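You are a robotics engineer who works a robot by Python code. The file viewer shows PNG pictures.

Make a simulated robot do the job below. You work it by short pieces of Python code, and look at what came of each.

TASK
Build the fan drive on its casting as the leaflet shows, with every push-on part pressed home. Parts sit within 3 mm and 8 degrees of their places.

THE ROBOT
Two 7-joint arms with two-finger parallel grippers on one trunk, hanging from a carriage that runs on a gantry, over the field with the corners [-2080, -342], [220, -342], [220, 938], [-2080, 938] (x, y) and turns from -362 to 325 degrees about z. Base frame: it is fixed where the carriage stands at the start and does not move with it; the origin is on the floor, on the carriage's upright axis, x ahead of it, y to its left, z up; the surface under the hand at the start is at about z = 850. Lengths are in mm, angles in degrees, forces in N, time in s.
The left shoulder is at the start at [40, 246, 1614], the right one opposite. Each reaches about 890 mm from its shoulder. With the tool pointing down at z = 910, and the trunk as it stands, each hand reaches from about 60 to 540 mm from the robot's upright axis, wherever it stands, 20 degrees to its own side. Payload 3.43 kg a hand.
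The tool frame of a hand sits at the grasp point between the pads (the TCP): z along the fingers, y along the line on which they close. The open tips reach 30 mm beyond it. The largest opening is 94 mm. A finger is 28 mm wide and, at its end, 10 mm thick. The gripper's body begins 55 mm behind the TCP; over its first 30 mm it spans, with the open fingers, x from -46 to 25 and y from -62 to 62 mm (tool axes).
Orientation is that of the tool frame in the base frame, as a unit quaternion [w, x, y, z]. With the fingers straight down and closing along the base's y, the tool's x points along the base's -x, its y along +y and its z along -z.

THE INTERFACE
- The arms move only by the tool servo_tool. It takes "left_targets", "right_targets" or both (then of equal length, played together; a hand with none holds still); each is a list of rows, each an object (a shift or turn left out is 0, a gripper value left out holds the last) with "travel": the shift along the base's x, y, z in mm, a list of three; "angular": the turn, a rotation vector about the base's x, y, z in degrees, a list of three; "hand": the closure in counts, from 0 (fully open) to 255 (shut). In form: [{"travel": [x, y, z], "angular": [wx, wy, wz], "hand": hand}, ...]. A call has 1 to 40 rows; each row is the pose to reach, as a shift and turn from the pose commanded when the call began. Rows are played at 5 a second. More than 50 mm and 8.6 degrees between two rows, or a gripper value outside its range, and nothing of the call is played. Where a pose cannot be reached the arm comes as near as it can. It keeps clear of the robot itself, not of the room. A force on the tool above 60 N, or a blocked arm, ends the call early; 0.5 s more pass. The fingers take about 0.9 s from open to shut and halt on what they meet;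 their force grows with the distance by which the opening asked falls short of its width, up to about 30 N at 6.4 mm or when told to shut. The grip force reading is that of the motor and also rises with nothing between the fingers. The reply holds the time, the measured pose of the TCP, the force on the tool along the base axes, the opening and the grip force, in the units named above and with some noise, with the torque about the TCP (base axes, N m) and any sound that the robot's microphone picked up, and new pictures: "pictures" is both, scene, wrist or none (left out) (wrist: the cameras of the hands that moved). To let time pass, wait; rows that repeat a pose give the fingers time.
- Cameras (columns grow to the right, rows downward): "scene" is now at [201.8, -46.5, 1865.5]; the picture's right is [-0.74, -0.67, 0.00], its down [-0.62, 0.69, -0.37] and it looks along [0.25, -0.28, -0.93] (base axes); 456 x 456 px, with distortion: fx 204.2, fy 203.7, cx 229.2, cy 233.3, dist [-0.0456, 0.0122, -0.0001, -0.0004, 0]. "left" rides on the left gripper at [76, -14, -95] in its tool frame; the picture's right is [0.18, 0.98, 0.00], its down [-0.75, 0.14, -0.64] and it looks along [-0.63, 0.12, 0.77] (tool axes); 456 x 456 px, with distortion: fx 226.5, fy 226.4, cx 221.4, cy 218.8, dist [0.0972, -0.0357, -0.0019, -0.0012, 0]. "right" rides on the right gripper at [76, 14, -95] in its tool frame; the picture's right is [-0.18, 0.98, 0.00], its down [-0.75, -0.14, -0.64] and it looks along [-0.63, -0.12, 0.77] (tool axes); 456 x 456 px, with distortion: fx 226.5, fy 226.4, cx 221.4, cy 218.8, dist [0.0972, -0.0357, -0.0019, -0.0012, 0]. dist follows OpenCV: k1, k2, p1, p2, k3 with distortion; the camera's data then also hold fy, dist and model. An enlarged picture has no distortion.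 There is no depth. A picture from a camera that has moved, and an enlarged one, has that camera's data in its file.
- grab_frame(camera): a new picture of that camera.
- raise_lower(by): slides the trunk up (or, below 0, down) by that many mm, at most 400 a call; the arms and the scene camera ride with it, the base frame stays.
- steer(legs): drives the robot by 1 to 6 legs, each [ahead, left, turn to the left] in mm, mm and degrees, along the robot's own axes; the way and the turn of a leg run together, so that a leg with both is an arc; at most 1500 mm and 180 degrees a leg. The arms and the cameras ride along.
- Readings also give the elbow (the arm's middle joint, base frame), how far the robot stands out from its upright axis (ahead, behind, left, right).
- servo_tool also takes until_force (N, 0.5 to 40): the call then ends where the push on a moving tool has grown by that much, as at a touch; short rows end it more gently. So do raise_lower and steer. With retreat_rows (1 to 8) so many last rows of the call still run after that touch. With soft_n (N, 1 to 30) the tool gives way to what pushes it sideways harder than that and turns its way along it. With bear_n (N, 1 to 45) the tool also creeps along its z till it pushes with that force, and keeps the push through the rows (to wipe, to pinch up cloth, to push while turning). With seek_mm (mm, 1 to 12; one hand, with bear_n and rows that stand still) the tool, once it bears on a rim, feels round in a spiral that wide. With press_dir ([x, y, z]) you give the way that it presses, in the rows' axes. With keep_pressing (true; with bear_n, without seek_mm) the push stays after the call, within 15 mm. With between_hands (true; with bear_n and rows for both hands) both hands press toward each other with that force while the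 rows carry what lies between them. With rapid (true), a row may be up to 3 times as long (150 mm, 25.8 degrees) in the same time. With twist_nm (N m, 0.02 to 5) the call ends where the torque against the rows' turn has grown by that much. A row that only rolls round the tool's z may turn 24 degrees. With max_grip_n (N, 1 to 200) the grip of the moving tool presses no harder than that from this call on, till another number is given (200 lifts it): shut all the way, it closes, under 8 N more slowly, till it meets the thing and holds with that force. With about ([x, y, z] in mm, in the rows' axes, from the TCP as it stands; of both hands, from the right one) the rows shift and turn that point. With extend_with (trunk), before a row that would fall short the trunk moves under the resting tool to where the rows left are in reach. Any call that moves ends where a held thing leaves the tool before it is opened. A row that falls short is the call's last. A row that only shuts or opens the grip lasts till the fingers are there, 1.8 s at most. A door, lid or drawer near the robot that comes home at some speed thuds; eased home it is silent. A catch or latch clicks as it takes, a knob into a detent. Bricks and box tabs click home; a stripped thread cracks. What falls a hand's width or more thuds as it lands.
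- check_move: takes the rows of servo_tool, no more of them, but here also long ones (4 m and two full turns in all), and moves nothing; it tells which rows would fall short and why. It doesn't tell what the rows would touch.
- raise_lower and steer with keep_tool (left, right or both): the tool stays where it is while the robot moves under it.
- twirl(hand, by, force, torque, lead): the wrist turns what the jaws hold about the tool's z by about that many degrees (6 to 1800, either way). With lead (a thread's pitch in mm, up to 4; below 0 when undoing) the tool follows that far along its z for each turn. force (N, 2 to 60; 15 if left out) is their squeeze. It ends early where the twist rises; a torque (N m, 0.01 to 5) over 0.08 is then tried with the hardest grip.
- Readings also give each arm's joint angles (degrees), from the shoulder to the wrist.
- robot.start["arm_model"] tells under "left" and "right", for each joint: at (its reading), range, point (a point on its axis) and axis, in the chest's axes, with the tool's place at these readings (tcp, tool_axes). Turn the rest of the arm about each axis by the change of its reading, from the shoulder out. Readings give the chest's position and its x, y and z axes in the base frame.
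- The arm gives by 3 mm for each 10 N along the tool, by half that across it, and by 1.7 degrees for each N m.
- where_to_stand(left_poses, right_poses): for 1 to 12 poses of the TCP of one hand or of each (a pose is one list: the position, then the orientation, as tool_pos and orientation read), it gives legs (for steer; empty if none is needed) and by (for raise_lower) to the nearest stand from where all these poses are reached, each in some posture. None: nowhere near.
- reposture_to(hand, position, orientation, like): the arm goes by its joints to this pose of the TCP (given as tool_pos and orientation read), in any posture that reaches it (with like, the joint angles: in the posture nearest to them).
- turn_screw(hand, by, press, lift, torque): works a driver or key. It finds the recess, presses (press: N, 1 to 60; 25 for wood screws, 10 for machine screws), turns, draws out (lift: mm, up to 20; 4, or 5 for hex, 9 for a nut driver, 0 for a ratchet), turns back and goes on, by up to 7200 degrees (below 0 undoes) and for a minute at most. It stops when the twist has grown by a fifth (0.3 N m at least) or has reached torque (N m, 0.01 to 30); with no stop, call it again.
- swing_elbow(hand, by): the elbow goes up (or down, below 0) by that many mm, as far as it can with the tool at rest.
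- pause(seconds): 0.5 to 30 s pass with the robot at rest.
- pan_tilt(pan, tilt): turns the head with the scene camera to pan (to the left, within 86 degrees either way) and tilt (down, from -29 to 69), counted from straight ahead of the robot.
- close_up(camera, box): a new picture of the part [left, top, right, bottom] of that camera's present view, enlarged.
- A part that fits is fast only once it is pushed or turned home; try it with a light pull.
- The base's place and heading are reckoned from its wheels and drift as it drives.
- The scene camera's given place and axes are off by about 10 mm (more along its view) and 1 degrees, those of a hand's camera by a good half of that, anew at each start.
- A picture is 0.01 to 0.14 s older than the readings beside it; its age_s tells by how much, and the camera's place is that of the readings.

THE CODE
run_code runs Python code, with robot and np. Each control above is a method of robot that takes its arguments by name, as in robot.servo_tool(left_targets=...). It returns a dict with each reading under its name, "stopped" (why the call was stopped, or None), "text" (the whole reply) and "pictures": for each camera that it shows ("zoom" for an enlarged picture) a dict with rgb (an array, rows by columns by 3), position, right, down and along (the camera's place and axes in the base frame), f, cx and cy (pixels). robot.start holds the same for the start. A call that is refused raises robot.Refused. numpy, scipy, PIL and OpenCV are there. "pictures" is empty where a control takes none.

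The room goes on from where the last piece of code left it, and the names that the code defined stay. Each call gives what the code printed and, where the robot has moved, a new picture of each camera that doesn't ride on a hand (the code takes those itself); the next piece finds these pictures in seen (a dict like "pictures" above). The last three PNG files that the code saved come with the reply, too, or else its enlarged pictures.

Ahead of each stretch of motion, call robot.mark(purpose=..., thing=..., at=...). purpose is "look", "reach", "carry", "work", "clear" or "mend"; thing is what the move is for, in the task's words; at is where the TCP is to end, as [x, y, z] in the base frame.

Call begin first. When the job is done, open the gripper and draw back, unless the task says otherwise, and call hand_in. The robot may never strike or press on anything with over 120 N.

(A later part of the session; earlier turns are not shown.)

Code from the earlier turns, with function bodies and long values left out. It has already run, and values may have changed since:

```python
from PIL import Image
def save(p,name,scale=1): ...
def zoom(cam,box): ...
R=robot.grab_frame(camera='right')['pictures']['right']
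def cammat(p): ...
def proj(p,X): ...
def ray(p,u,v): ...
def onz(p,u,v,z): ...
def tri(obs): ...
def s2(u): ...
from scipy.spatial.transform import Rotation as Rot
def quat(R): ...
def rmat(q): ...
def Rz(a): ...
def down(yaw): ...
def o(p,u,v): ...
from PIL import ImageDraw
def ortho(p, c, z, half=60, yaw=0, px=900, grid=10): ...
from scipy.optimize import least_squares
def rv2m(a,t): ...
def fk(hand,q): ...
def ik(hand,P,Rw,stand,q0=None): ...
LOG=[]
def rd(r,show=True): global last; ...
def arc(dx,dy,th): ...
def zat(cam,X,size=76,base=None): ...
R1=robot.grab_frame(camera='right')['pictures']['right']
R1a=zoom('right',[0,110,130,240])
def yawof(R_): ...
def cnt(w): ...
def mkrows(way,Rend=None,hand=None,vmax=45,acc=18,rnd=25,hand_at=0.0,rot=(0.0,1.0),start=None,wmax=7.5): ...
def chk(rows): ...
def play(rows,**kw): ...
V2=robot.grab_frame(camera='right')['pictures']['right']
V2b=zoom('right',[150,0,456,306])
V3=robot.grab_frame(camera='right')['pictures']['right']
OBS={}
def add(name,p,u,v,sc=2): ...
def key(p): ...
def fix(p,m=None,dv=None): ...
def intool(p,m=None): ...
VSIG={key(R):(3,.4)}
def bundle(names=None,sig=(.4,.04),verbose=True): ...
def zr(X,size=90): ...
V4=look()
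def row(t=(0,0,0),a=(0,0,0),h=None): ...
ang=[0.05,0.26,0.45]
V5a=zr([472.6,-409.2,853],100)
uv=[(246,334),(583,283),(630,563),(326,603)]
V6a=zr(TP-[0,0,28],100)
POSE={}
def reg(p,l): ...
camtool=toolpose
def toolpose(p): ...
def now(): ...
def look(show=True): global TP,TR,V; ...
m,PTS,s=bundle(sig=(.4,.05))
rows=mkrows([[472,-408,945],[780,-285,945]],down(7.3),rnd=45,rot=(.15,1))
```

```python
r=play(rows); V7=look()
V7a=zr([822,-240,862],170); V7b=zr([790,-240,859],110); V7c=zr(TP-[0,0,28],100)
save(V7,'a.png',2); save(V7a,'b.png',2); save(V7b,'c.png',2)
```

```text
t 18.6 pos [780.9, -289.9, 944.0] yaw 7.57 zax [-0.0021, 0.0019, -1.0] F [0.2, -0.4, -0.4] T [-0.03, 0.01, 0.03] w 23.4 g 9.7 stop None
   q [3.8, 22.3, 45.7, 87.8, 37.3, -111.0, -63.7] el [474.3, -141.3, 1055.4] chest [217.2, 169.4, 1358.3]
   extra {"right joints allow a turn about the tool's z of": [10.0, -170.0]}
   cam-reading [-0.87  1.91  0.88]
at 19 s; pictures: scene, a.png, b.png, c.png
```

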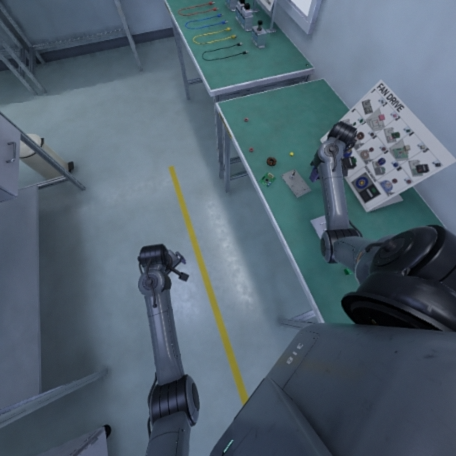

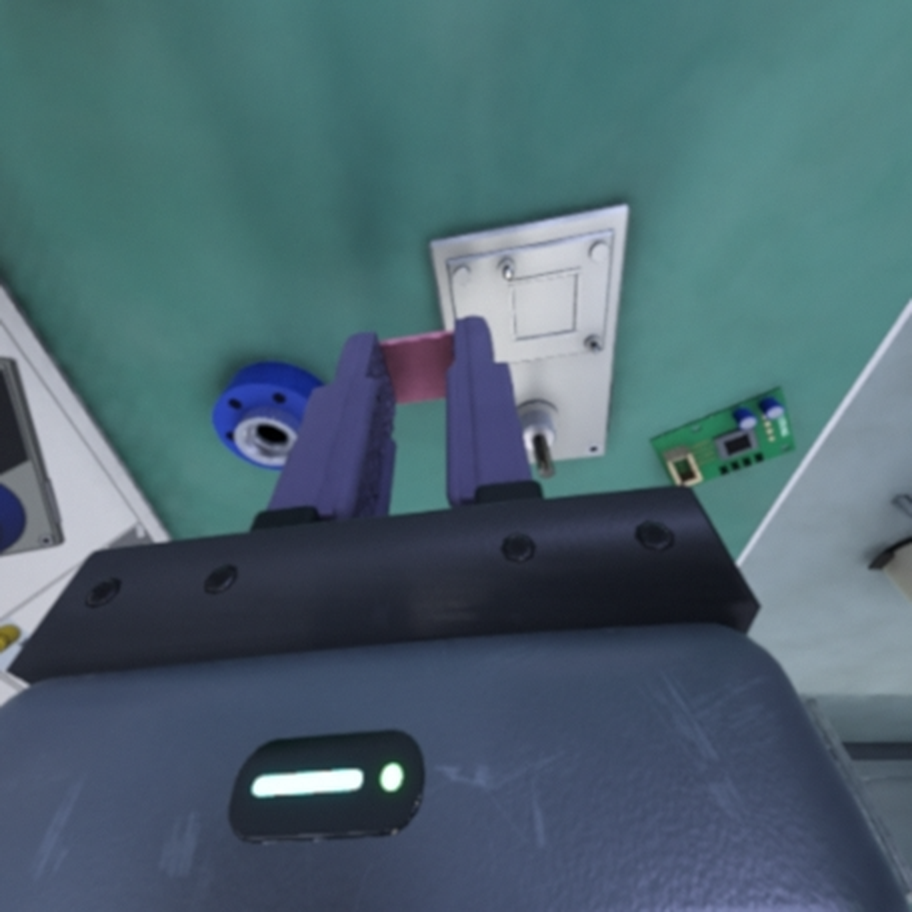

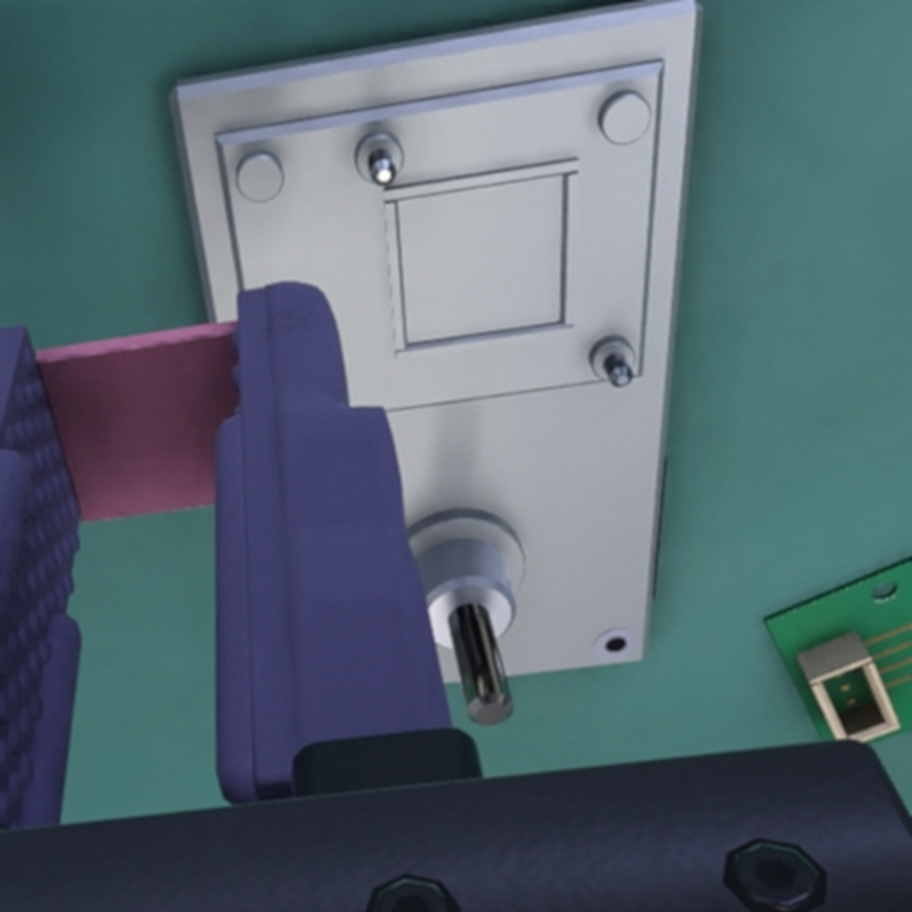

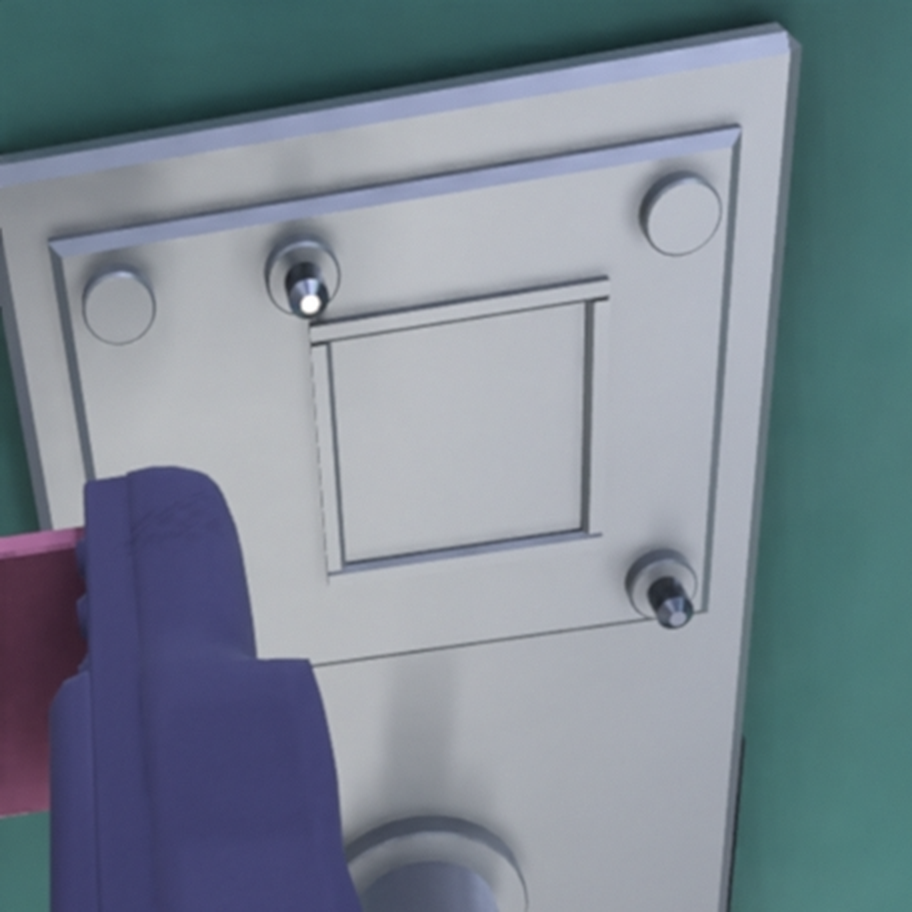

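```python
V7d=zoom('right',[318,178,404,264]); V7e=zoom('right',[95,170,171,246])
for n,a in dict(pin2=(310,302),pin1=(678,618),soA=(683,218),soB=(119,310),pk1=(310,328),pk2=(608,281),pk3=(602,537),pk4=(329,577),pl1=(62,256),pl2=(733,147)).items(): add(n,V7b,*a)
add('shaft',V7a,490,710); add('scr1',V7a,616,644)
for n,a in dict(pin1=(79,164),soA=(58,86),shaft=(12,259),scr1=(142,270)).items(): add(n,R1a,*a,sc=1)
for n in ['pin1','soA','shaft','scr1']: print(n,tri([(fix(p),u,v) for p,u,v in OBS[n]]))
pk=np.array([onz(fix(OBS[n][0][0]),*OBS[n][0][1:],860) for n in ['pk1','pk2','pk3','pk4']]); print(pk,pk.mean(0))
def hd(d): return float(np.degrees(np.arctan2(d[1],d[0])))
print(hd(onz(*o(fix(V7b),733,147),859)-onz(*o(fix(V7b),62,256),859))-90)
save(V7c,'a.png',2); save(V7d,'b.png',2); save(R1a,'c.png',2)
```

```text
pin1 (array([ 805.97, -216.43,  866.25]), [np.float64(0.4397276101624366), np.float64(0.4397276101623403)])
soA (array([ 766.87, -221.51,  860.81]), [np.float64(0.44454375119926925), np.float64(0.4445437511994206)])
shaft (array([ 851.87, -237.99,  896.39]), [np.float64(0.12687090987253255), np.float64(0.12687090987256355)])
scr1 (array([ 874.76, -202.79,  855.6 ]), [np.float64(0.266692470268967), np.float64(0.26669247026891174)])
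[[ 776.18 -256.32  860.  ]
 [ 772.51 -227.6   860.  ]
 [ 800.01 -223.93  860.  ]
 [ 803.79 -252.71  860.  ]] [ 788.12 -240.14  860.  ]
7.203542898201164
at 19 s; pictures: a.png, b.png, c.png
```

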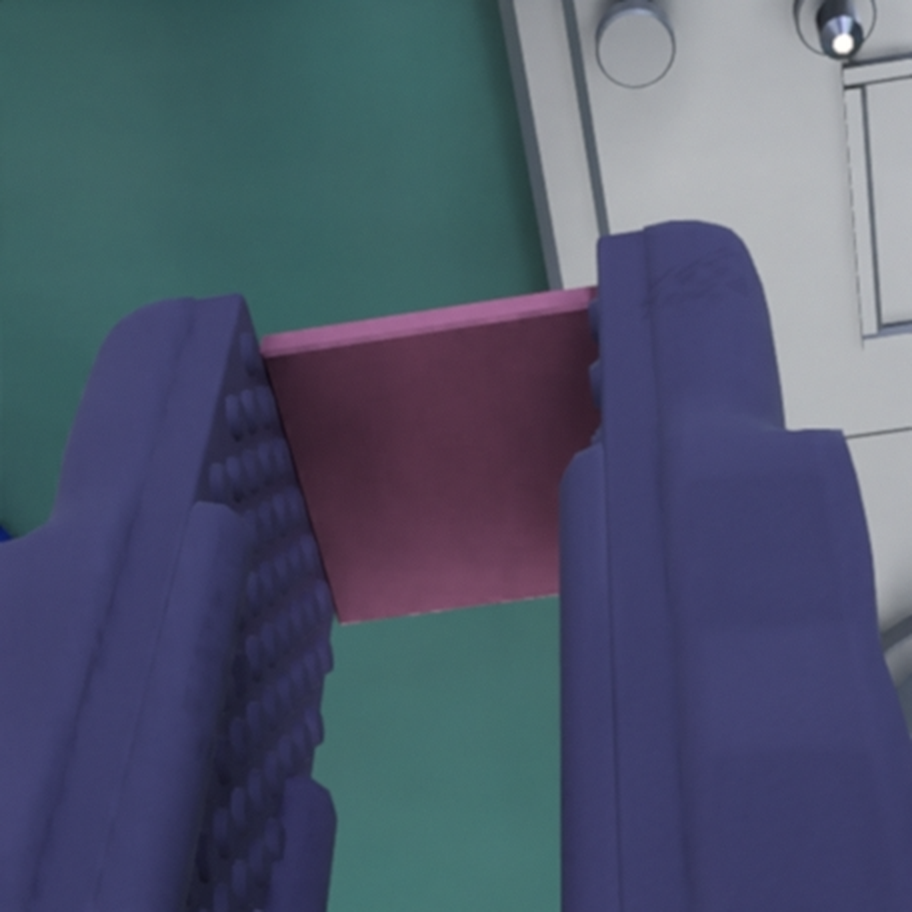

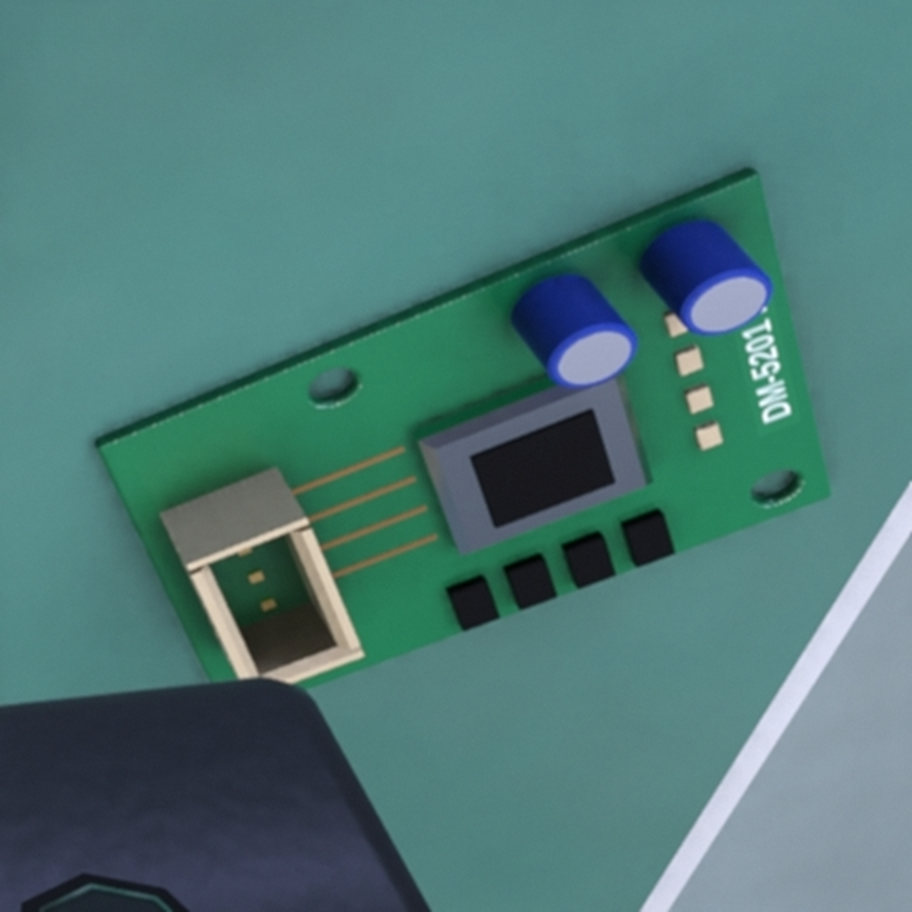

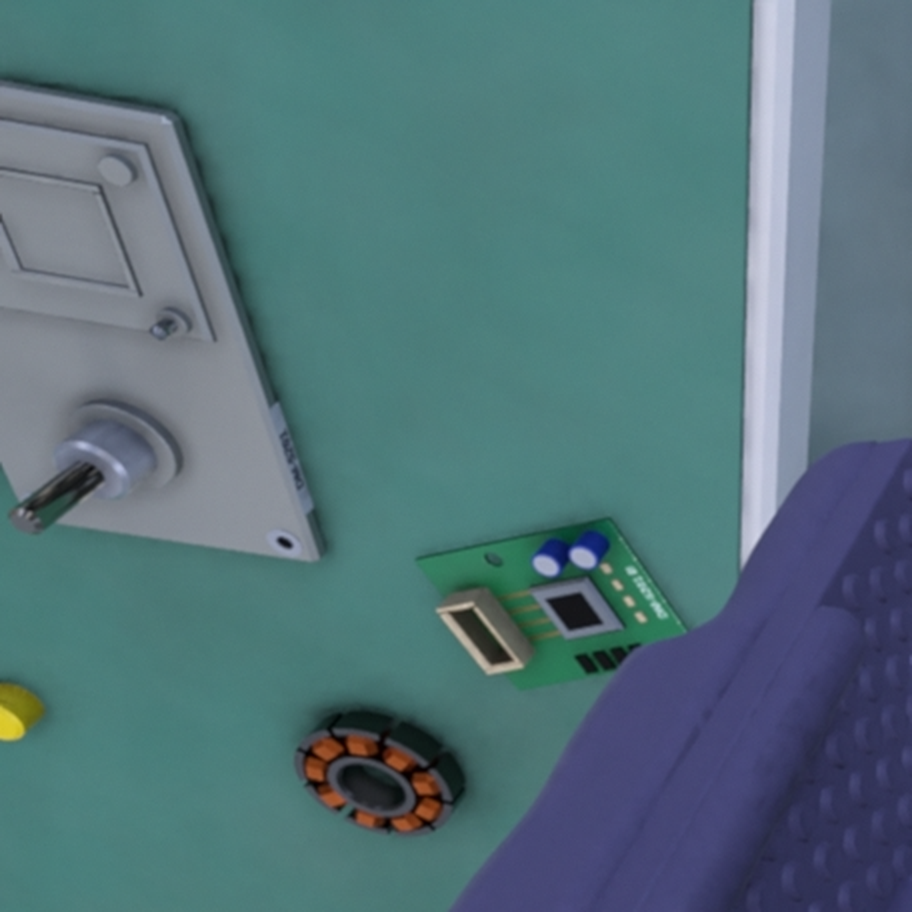

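```python
CMD=np.array([781.5,-283.6,944.6])
def play(rows,**kw):
    global CMD
    p0=np.array(last['right_tool_pos'])
    r=rd(robot.servo_tool(right_targets=rows,**kw))
    p1=np.array(r['right_tool_pos'])
    if r['stopped'] is None and not any(k in kw for k in('bear_n','soft_n')): CMD=CMD+rows[-1]['travel']
    else:
        CMD=CMD+rows[-1]['travel']; CMD[2]=p1[2]
    print('   meas-cmd',p1-CMD)
    return r
def cstart(): return (CMD.copy(),now()[1])
rows=mkrows([[786,-243,915],[787.2,-238.7,899]],down(7.3),rnd=15,acc=10,start=(CMD.copy(),down(7.3)))
r=play(rows); V8=look()
V8a=zr([788,-240,861],150); V8b=zr([788,-240,864],100)
save(V8a,'a.png',2); save(V8b,'b.png',2)
```

```text
t 20.0 pos [787.4, -242.2, 898.3] yaw 7.57 zax [-0.0041, 0.0017, -1.0] F [0.3, 0.6, 0.4] T [0.01, 0.0, 0.0] w 23.4 g 10.4 stop None
   q [4.8, 16.9, 41.7, 86.7, 38.4, -105.0, -60.7] el [466.3, -107.3, 1043.5] chest [217.3, 169.4, 1358.3]
   extra {"right joints allow a turn about the tool's z of": [20.0, -190.0]}
   meas-cmd [ 0.2 -3.5 -0.7]
   cam-reading [-1.81  0.39 -0.22]
at 20 s; pictures: scene, a.png, b.png
```

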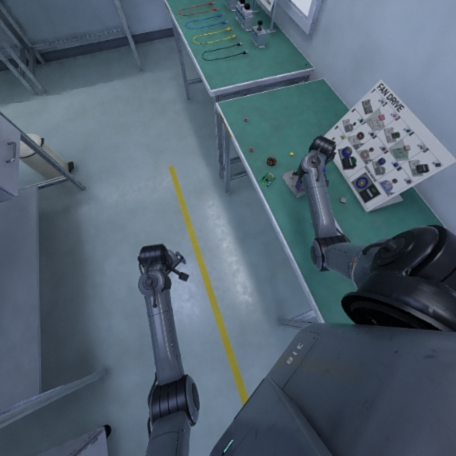

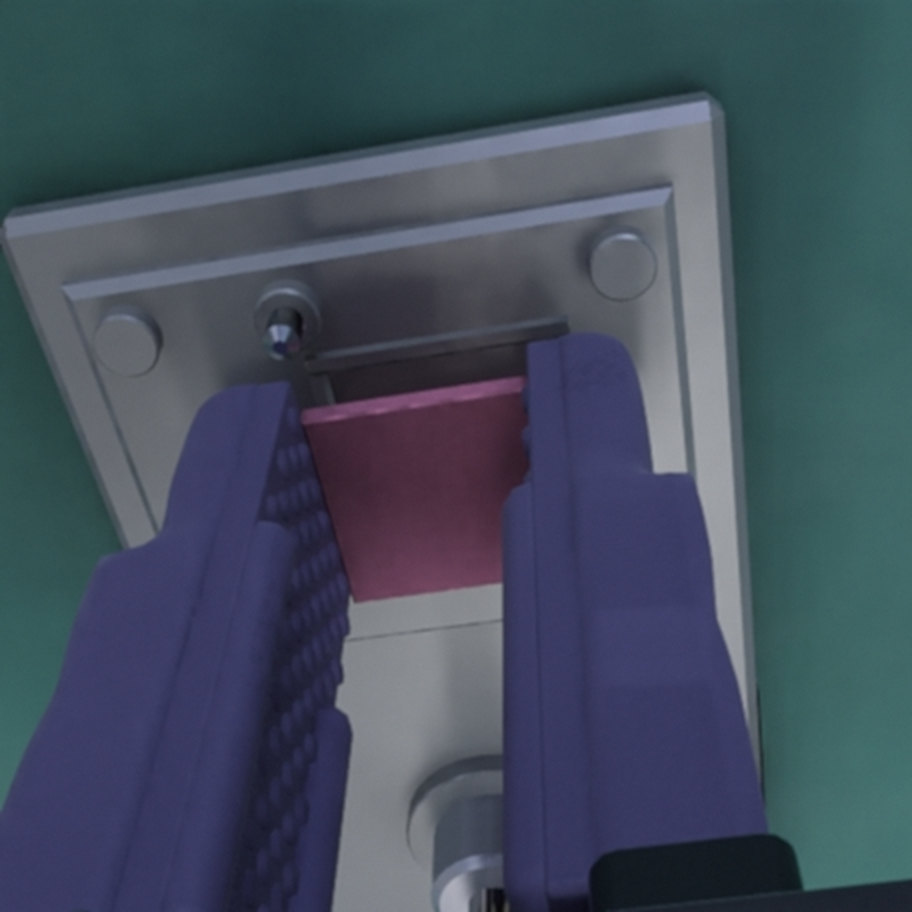

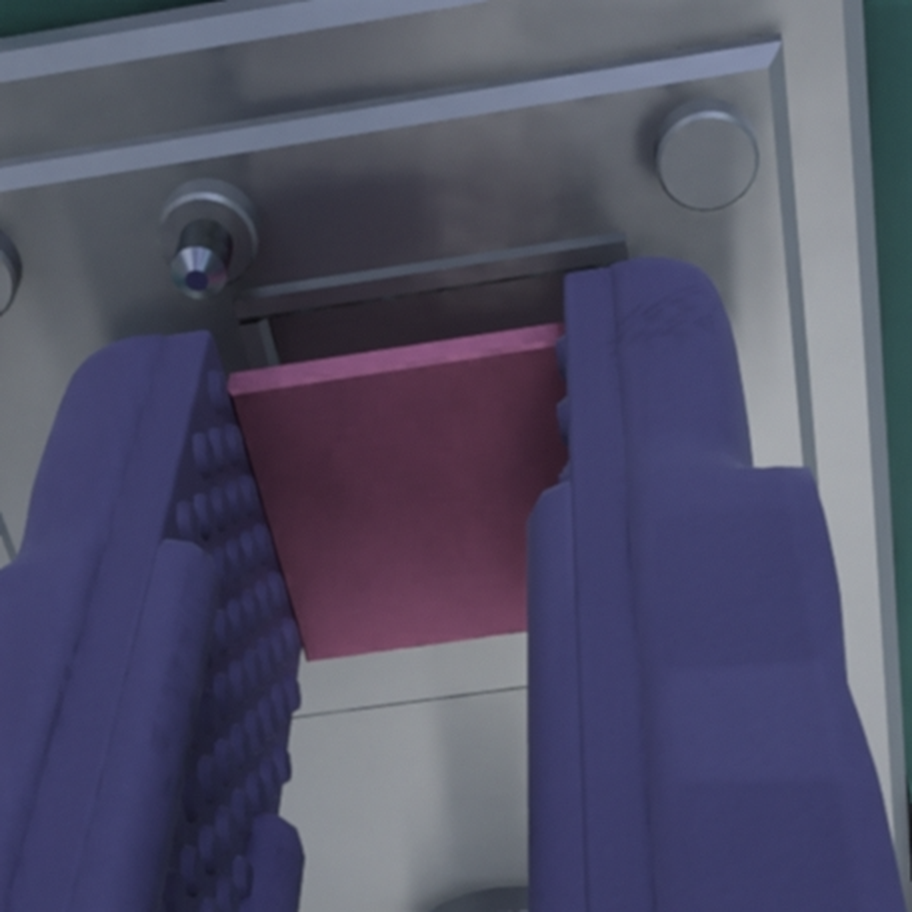

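```python
add('pin2',V8b,196,281); add('soA',V8b,707,161); add('pl2',V8b,769,67); add('pk1',V8b,236,299); add('pk2',V8b,626,240)
add('soB',V8a,126,345); add('pl1',V8a,74,301); add('cs1',V7a,179,100); add('cs1',V8a,8,238); add('cs2',V7b,790,52); add('cs2',V8a,711,121)
VSIG[key(R1)]=(1,.1)
m,PTS,s=bundle(sig=(.4,.05))
for n in ['pad1','pad3','pin1','pin2','soA','soB','pl1','pl2','pk1','pk2','cs1','cs2','shaft','scr1']: print(n,PTS[n])
MNT=m
for uv in [(230,395),(307,660)]: print(onz(*o(intool(V8b),*uv),27.7))
print(onz(*o(intool(V8b),232,374),30))
```

```text
dr [ 0.46 -0.6  -0.99] [0.09 0.11 0.1 ] dt [ 1.2   6.65 -6.16] [0.4  0.29 0.61] a,g,z [13.72  0.74 30.02] rms 0.6224541515995359
  view [ 214.9 -248.9 1245.2] [-0.52  2.3   0.37  0.24 -0.11 -0.13]
  view [ 396.7 -430.   974.6] [-0.03 -0.49  0.16 -0.   -0.    0.  ]
  view [ 397.5 -432.7  982.8] [ 0.52  0.13  0.12  0.   -0.01  0.  ]
  view [ 408.1 -439.7 1041.8] [-0.44  0.32 -0.38  0.    0.02 -0.03]
  view [ 408.5 -442.5 1294.4] [-0.02 -0.05  0.05 -0.   -0.    0.03]
  view [ 522.    51.8 1244.3] [-0.03  0.03  0.16 -0.01 -0.    0.  ]
  view [ 702.7 -284.3 1040.2] [ 0.56  0.12 -0.01 -0.   -0.01  0.01]
  view [ 708.5 -238.   993.6] [-0.55 -0.12 -0.02  0.    0.   -0.01]
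pad1 [ 469.96 -424.89  851.18]
pad3 [ 480.9  -392.67  850.7 ]
pin1 [ 806.57 -216.48  866.95]
pin2 [ 771.69 -257.17  866.8 ]
soA [ 766.97 -221.61  860.88]
soB [ 774.33 -275.1   859.78]
pl1 [ 770.08 -280.53  856.98]
pl2 [ 761.45 -217.34  858.41]
pk1 [ 777.48 -256.    858.17]
pk2 [ 773.6  -227.15  858.66]
cs1 [ 764.2  -286.96  854.  ]
cs2 [ 754.16 -212.76  855.56]
shaft [ 851.86 -238.05  896.88]
scr1 [ 874.84 -202.92  856.02]
[  9.8  -11.78  27.7 ]
[-13.42 -11.79  27.7 ]
[ 10.19 -11.79  30.  ]
at 20 s; pictures: none, as the robot has not moved
```

```python
def lin(t,n,a=(0,0,0),h=None): return [row(np.array(t)*(i+1)/n,np.array(a)*(i+1)/n,h) for i in range(n)]
r=play(lin((0.8,0.8,-5),4)); V9=look()
V9b=zr([788,-240,864],100); save(V9b,'a.png',2)
def overlay(p,pts,name,sc=2,lines=None,base=None):
    I=Image.fromarray(p['rgb']).resize((456*sc,456*sc),Image.LANCZOS); d=ImageDraw.Draw(I)
    for n,X in pts.items():
        u,v=(proj(p,X)+.5)*sc-.5
        d.line([u-6,v,u+6,v],fill='red'); d.line([u,v-6,u,v+6],fill='red'); d.text((u+5,v+5),n,fill='yellow')
    for L_,col in (lines or []):
        uv=(proj(p,np.array(L_))+.5)*sc-.5; d.line([tuple(x) for x in uv],fill=col)
    I.save(name)
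overlay(fix(V9b),{n:PTS[n] for n in ['pin2','soA','pk1','pk2','pl2']},'a.png')
```

```text
t 21.1 pos [787.0, -241.3, 893.3] yaw 7.57 zax [-0.0021, 0.0019, -1.0] F [0.2, 0.4, -0.4] T [0.02, -0.02, 0.0] w 23.4 g 10.3 stop None
   q [5.3, 16.5, 41.9, 85.8, 38.3, -103.9, -60.8] el [467.9, -106.3, 1043.2] chest [217.3, 169.4, 1358.3]
   extra {"right joints allow a turn about the tool's z of": [20.0, -190.0]}
   meas-cmd [-1.  -3.4 -0.7]
   cam-reading [-0.44 -0.7  -0.47]
at 21 s; pictures: scene, a.png
```

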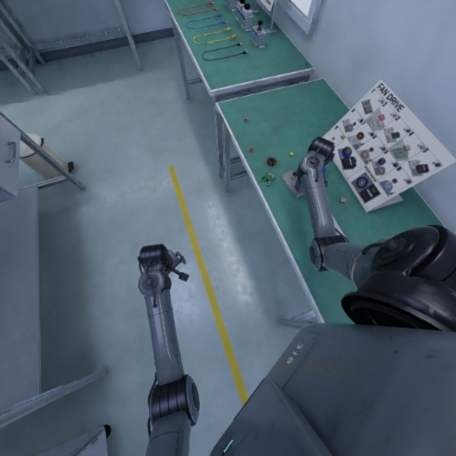

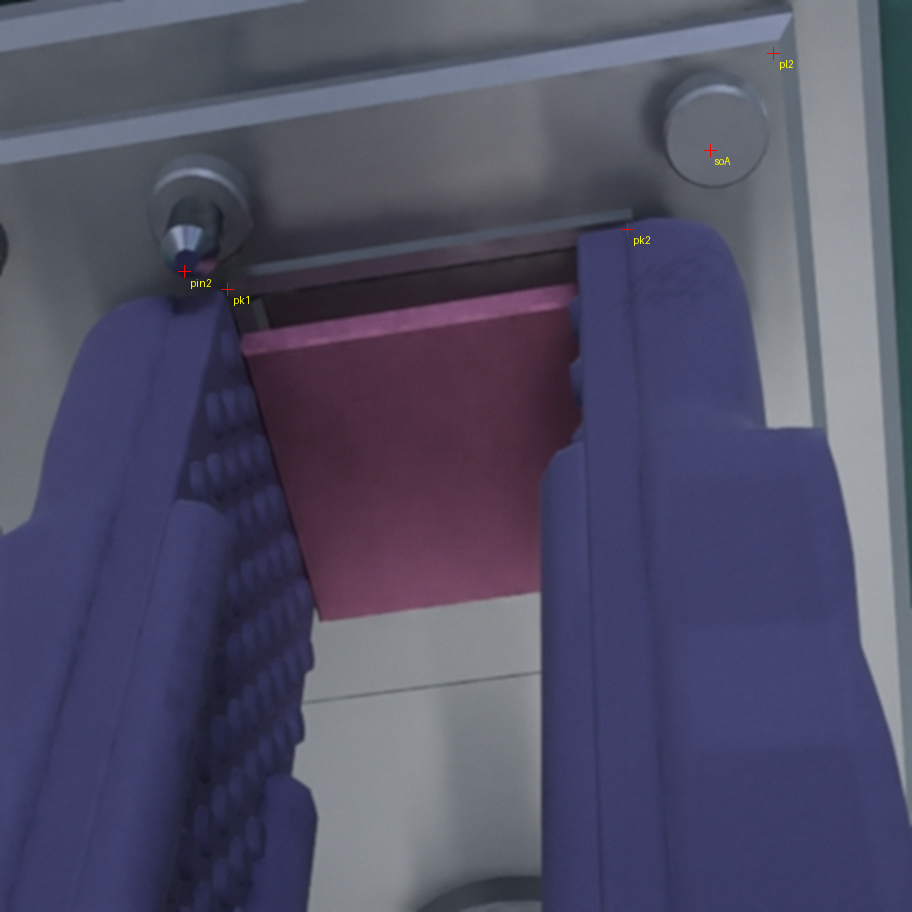

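```python
rows=[row((-0.5,1.4,-0.5))]+[row((-0.5,1.4,-0.5-0.8*i)) for i in range(1,10)]
r=play(rows,until_force=2.5); V10=look()
V10b=zr([788,-240,862],100); save(V10b,'a.png',2)
```

```text
t 23.0 pos [787.6, -238.7, 890.6] yaw 7.57 zax [-0.0041, 0.0017, -1.0] F [-0.6, 0.1, -0.3] T [0.02, 0.01, -0.01] w 23.4 g 9.6 stop stopped in row 7 (right hand): the force on the tool changed by as much as was asked; the commanded pose now lies on the row's line, as far along as the tool got
   q [5.3, 16.1, 41.9, 85.6, 38.2, -103.5, -60.8] el [467.5, -105.7, 1040.2] chest [217.3, 169.4, 1358.3]
   extra {"right joints allow a turn about the tool's z of": [30.0, -190.0], 'stopped in row 7 (right hand)': "the force on the tool changed by as much as was asked; the commanded pose now lies on the row's line, as far along as the tool got"}
   meas-cmd [ 0.1 -2.2  0. ]
   cam-reading [-0.2   0.14  0.55]
at 23 s; pictures: scene, a.png
```

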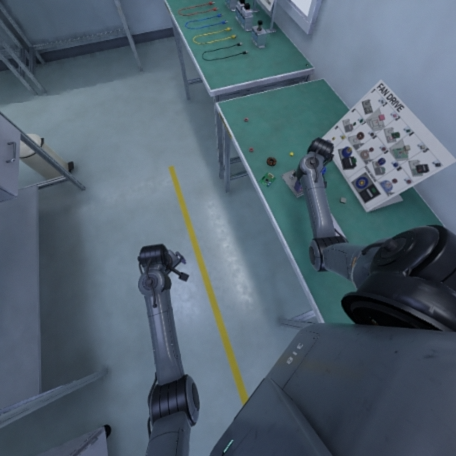

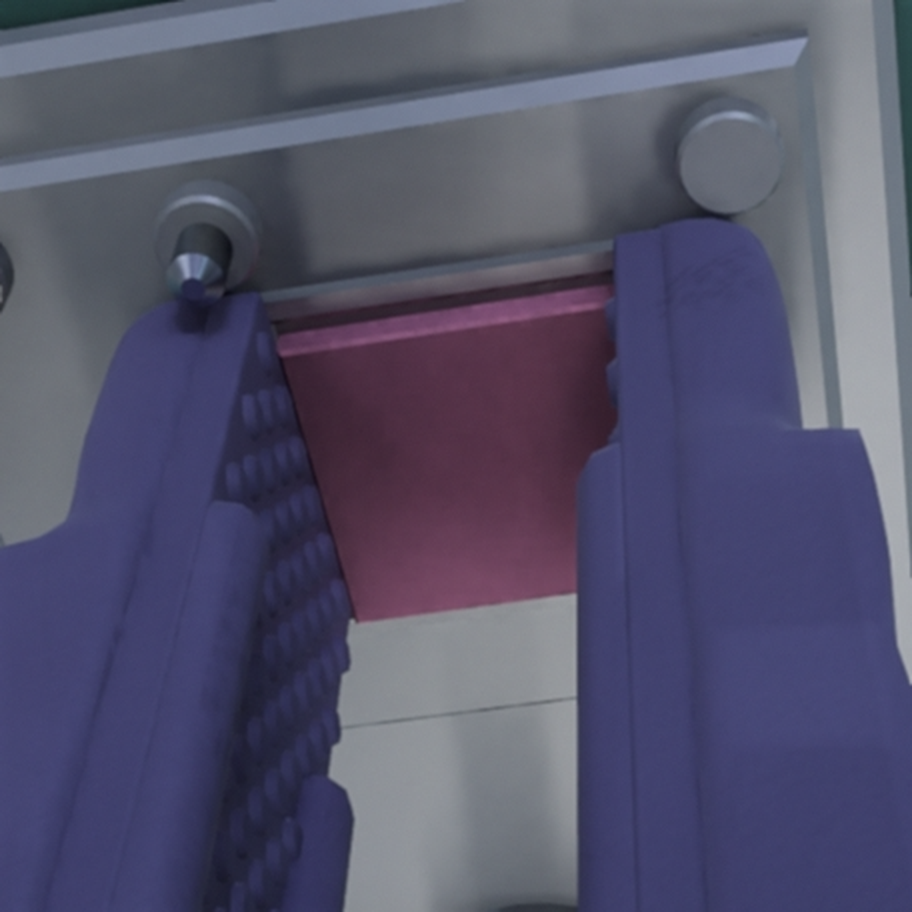

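```python
def locate(obs,zs=0.4,yawsig=0.15,P=None):
    P=P or PTS
    def f(x):
        dv=np.r_[x[:3],0,0,x[3]]
        return np.concatenate([(proj(fix(p,None,dv),P[n] if isinstance(n,str) else n)-[s2(u),s2(v)])/1.0 for n,p,u,v in obs]+[[x[2]/zs,x[3]/yawsig]])
    s=least_squares(f,np.zeros(4)); tp=toolpose(obs[0][1])[0]
    print('   view shift',s.x,'-> tool',tp+s.x[:3],'res',np.round(s.fun,1)); return np.r_[s.x[:3],0,0,s.x[3]]
dv=locate([('pin2',V10b,192,288),('soA',V10b,728,162),('pl2',V10b,795,66)])
dv7=locate([('pin2',V7b,310,302),('soA',V7b,683,218),('pl2',V7b,733,147),('pin1',V7b,678,618)])
for z in (859,860):
    inner=np.array([onz(*o(fix(V7b,None,dv7),*uv),z) for uv in [(327,343),(594,299),(589,534),(341,571)]]); print(z,inner,inner.mean(0))
padc=TP+dv[:3]+TR@[-1.75,0,30]; print('pad',padc)
print(onz(*o(fix(V10b,None,dv),440,298),860),onz(*o(fix(V10b,None,dv),440,311),860.6))
```

```text
view shift [-0.07 -1.23 -0.23  0.  ] -> tool [ 787.53 -239.93  890.37] res [ 0.6 -0.4  0.3  0.8 -0.9 -0.5 -0.6  0. ]
   view shift [ 0.63  0.14 -0.07  0.04] -> tool [ 781.53 -289.76  943.93] res [ 0.2  0.6 -0.  -0.2 -0.  -0.1 -0.2 -0.4 -0.2  0.3]
859 [[ 778.81 -254.29  859.  ]
 [ 775.25 -228.31  859.  ]
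 [ 800.76 -224.96  859.  ]
 [ 804.29 -251.18  859.  ]] [ 789.78 -239.69  859.  ]
860 [[ 778.39 -254.42  860.  ]
 [ 774.86 -228.59  860.  ]
 [ 800.23 -225.26  860.  ]
 [ 803.74 -251.34  860.  ]] [ 789.31 -239.9   860.  ]
pad [ 789.14 -239.65  860.36]
[ 776.53 -241.54  860.  ] [ 777.22 -241.56  860.6 ]
at 23 s; pictures: none, as the robot has not moved
```

```python
f7=fix(V7d,None,dv7)
c=np.array([onz(*o(f7,*uv),851.6) for uv in [(98,447),(757,177),(830,496)]]); print(c,np.linalg.norm(np.diff(c,axis=0),axis=1))
pcbc=(c[0]+c[2])/2; pcby=hd(c[1]-c[0])-90; print(pcbc,pcby,hd(c[2]-c[1]))
CYAW=7.3
def mv(way,yaw=None,**kw):
    return mkrows(way,None if yaw is None else down(yaw),start=(CMD.copy(),down(yawof(now()[1]))),**kw)
OFF=np.array([0.3,2.5,0.5])
robot.mark(purpose='clear',thing='thermal pad',at=[787,-240,915])
r=play([row(h=cnt(31))]+[row((0,0,3)),row((0,0,12)),row((0,0,25))]); V11=look()
V11a=zr([788,-240,861],150); save(V11a,'a.png',2)
```

```text
[[ 873.46 -171.54  851.6 ]
 [ 841.12 -117.51  851.6 ]
 [ 882.92  -92.2   851.6 ]] [62.97 48.87]
[ 878.19 -131.87  851.6 ] 30.908082996753933 31.20037375263494
t 24.8 pos [785.4, -238.0, 917.8] yaw 7.11 zax [-0.0001, 0.002, -1.0] F [0.2, -0.3, -0.9] T [-0.03, 0.0, 0.0] w 30.4 g 0.1 stop None
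   q [3.8, 18.0, 40.4, 89.4, 38.3, -108.0, -58.5] el [465.9, -116.3, 1046.3] chest [217.2, 169.4, 1358.3]
   extra {"right joints allow a turn about the tool's z of": [10.0, -180.0]}
   meas-cmd [-2.1 -1.5  2.2]
   cam-reading [-0.52 -0.52 -0.15]
at 25 s; pictures: scene, a.png
```

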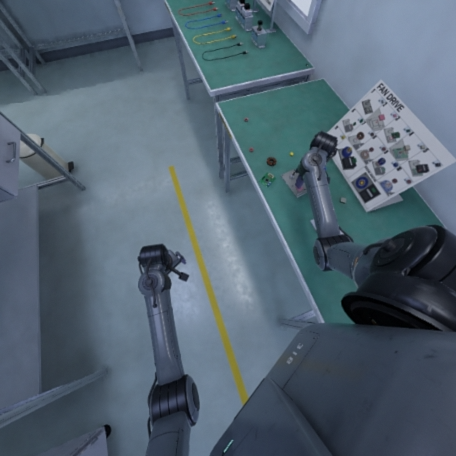

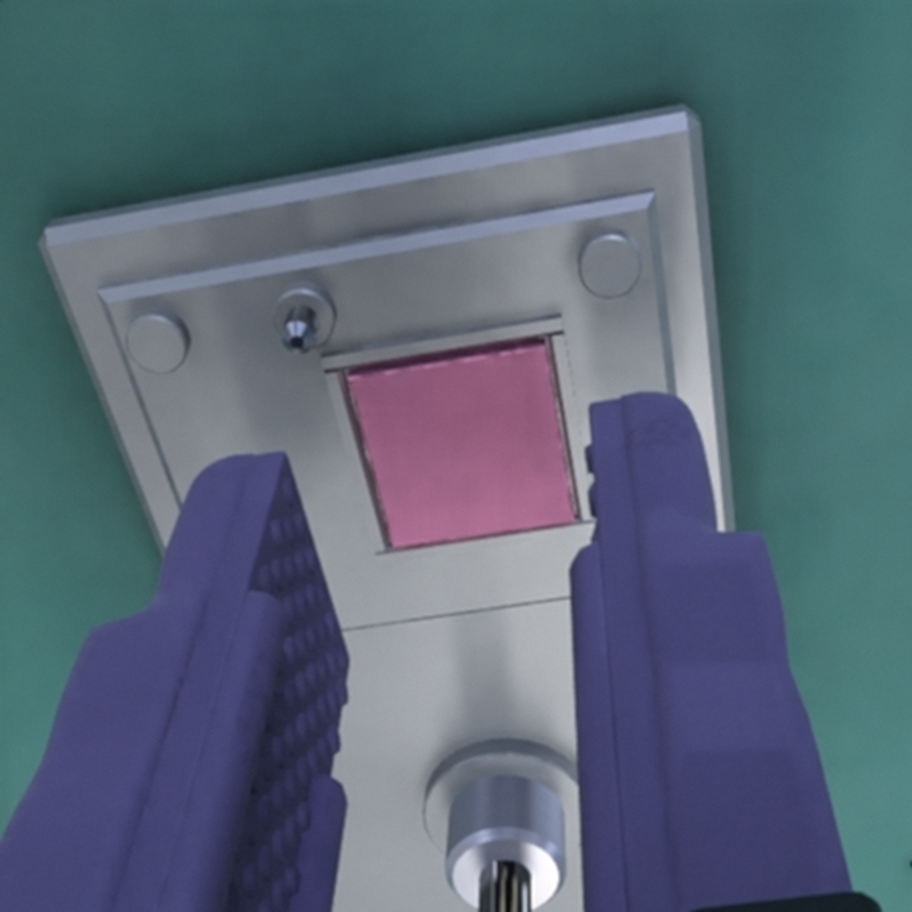

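```python
V11b=zr([850,-238,875],110)
for n,uv in dict(pin2=(297,342),soA=(610,268),soB=(156,345),pl1=(108,303),pl2=(647,207),cs1=(47,245),cs2=(688,131),pk1=(321,357),pk2=(563,318)).items(): add(n,V11a,*uv)
robot.mark(purpose='reach',thing='circuit board',at=[878,-132,880])
rows=mv([[800,-215,938],[868,-140,935],[878.7,-130,915],[878.7,-129.7,892]],31,hand=cnt(80),hand_at=.25,rot=(.1,.8),acc=14); chk(rows)
r=play(rows); V12=look()
V12a=zr([878,-132,853],170); save(V12,'a.png',2); save(V12a,'b.png',2)
```

```text
8 rows: every row is in reach
t 26.7 pos [879.4, -134.1, 892.5] yaw 31.43 zax [-0.0019, -0.0005, -1.0] F [0.1, 1.3, 0.0] T [0.0, 0.0, 0.0] w 80.1 g 0.1 stop None
   q [18.4, 16.3, 30.0, 74.0, 27.0, -99.1, -63.5] el [534.4, -65.7, 1062.0] chest [217.3, 169.4, 1358.3]
   extra {"right joints allow a turn about the tool's z of": [280.0, -200.0]}
   meas-cmd [ 0.7 -4.4  0.5]
   cam-reading [0.32 0.59 0.14]
at 27 s; pictures: scene, a.png, b.png
```

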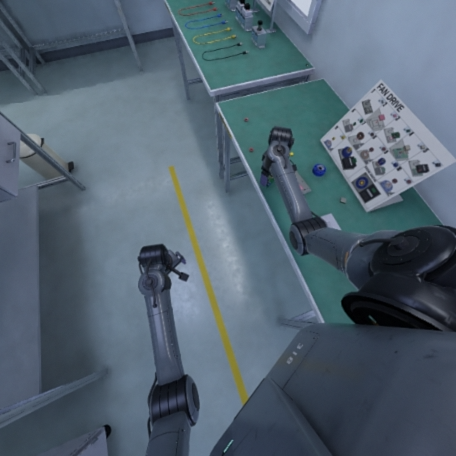

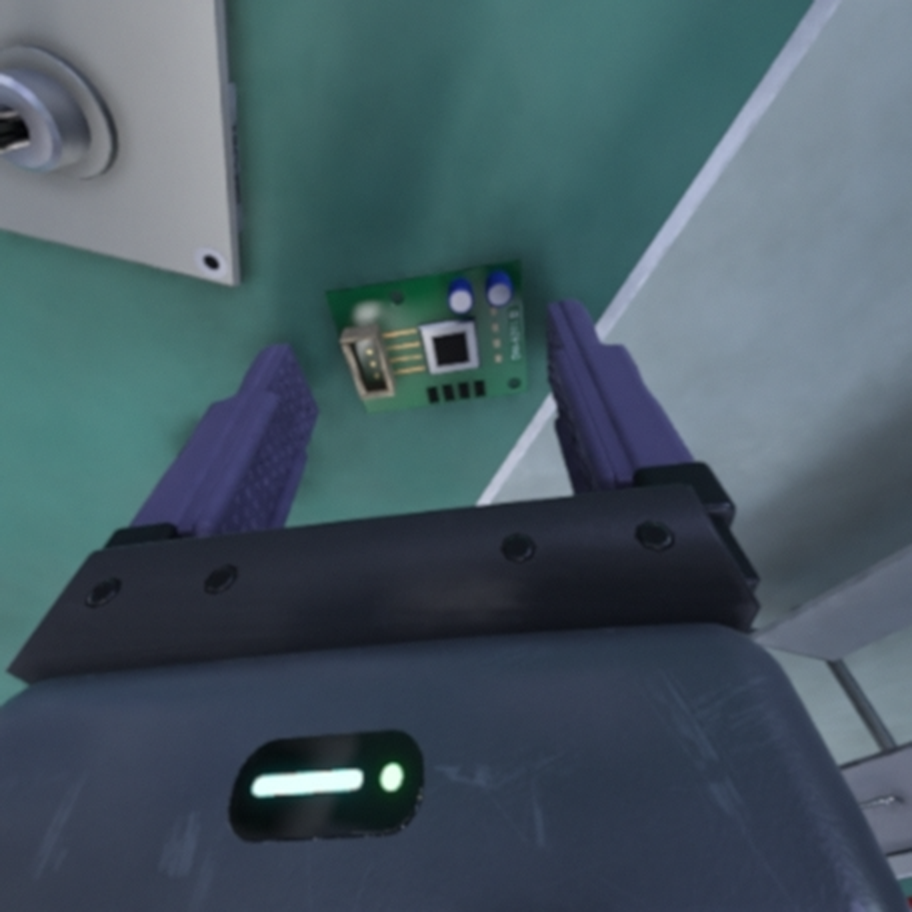

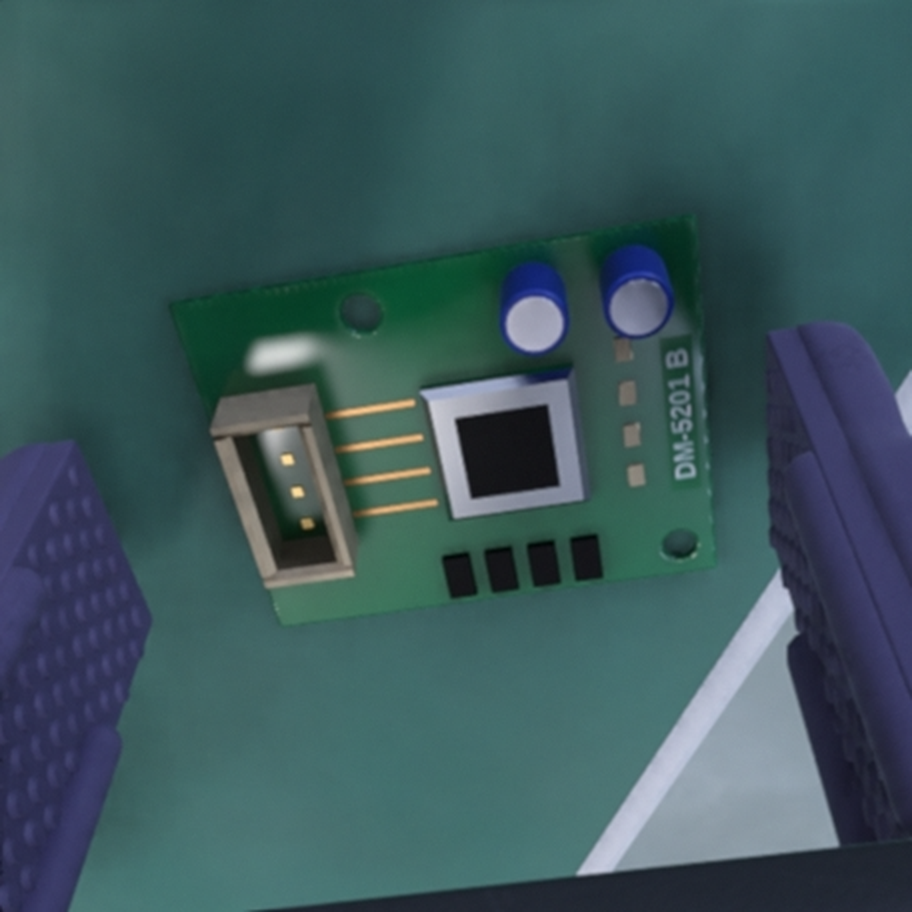

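```python
V12b=zoom('right',[158,120,268,230]); V12c=zoom('right',[0,0,150,150])
save(V12b,'a.png',2); save(V12c,'b.png',2); save(V11b,'c.png',2)
c=np.array([onz(*o(fix(V12a),*uv),851.6) for uv in [(171,307),(695,220),(716,568),(281,627)]]); print(c,c.mean(0),hd(c[1]-c[0]+c[2]-c[3])-90,np.linalg.norm(c-np.roll(c,1,0),axis=1))
```

```text
[[ 873.73 -170.13  851.6 ]
 [ 841.1  -116.7   851.6 ]
 [ 882.77  -91.21  851.6 ]
 [ 915.64 -144.8   851.6 ]] [ 878.31 -130.71  851.6 ] 31.46610316876324 [48.97 62.6  48.85 62.86]
at 27 s; pictures: a.png, b.png, c.png
```

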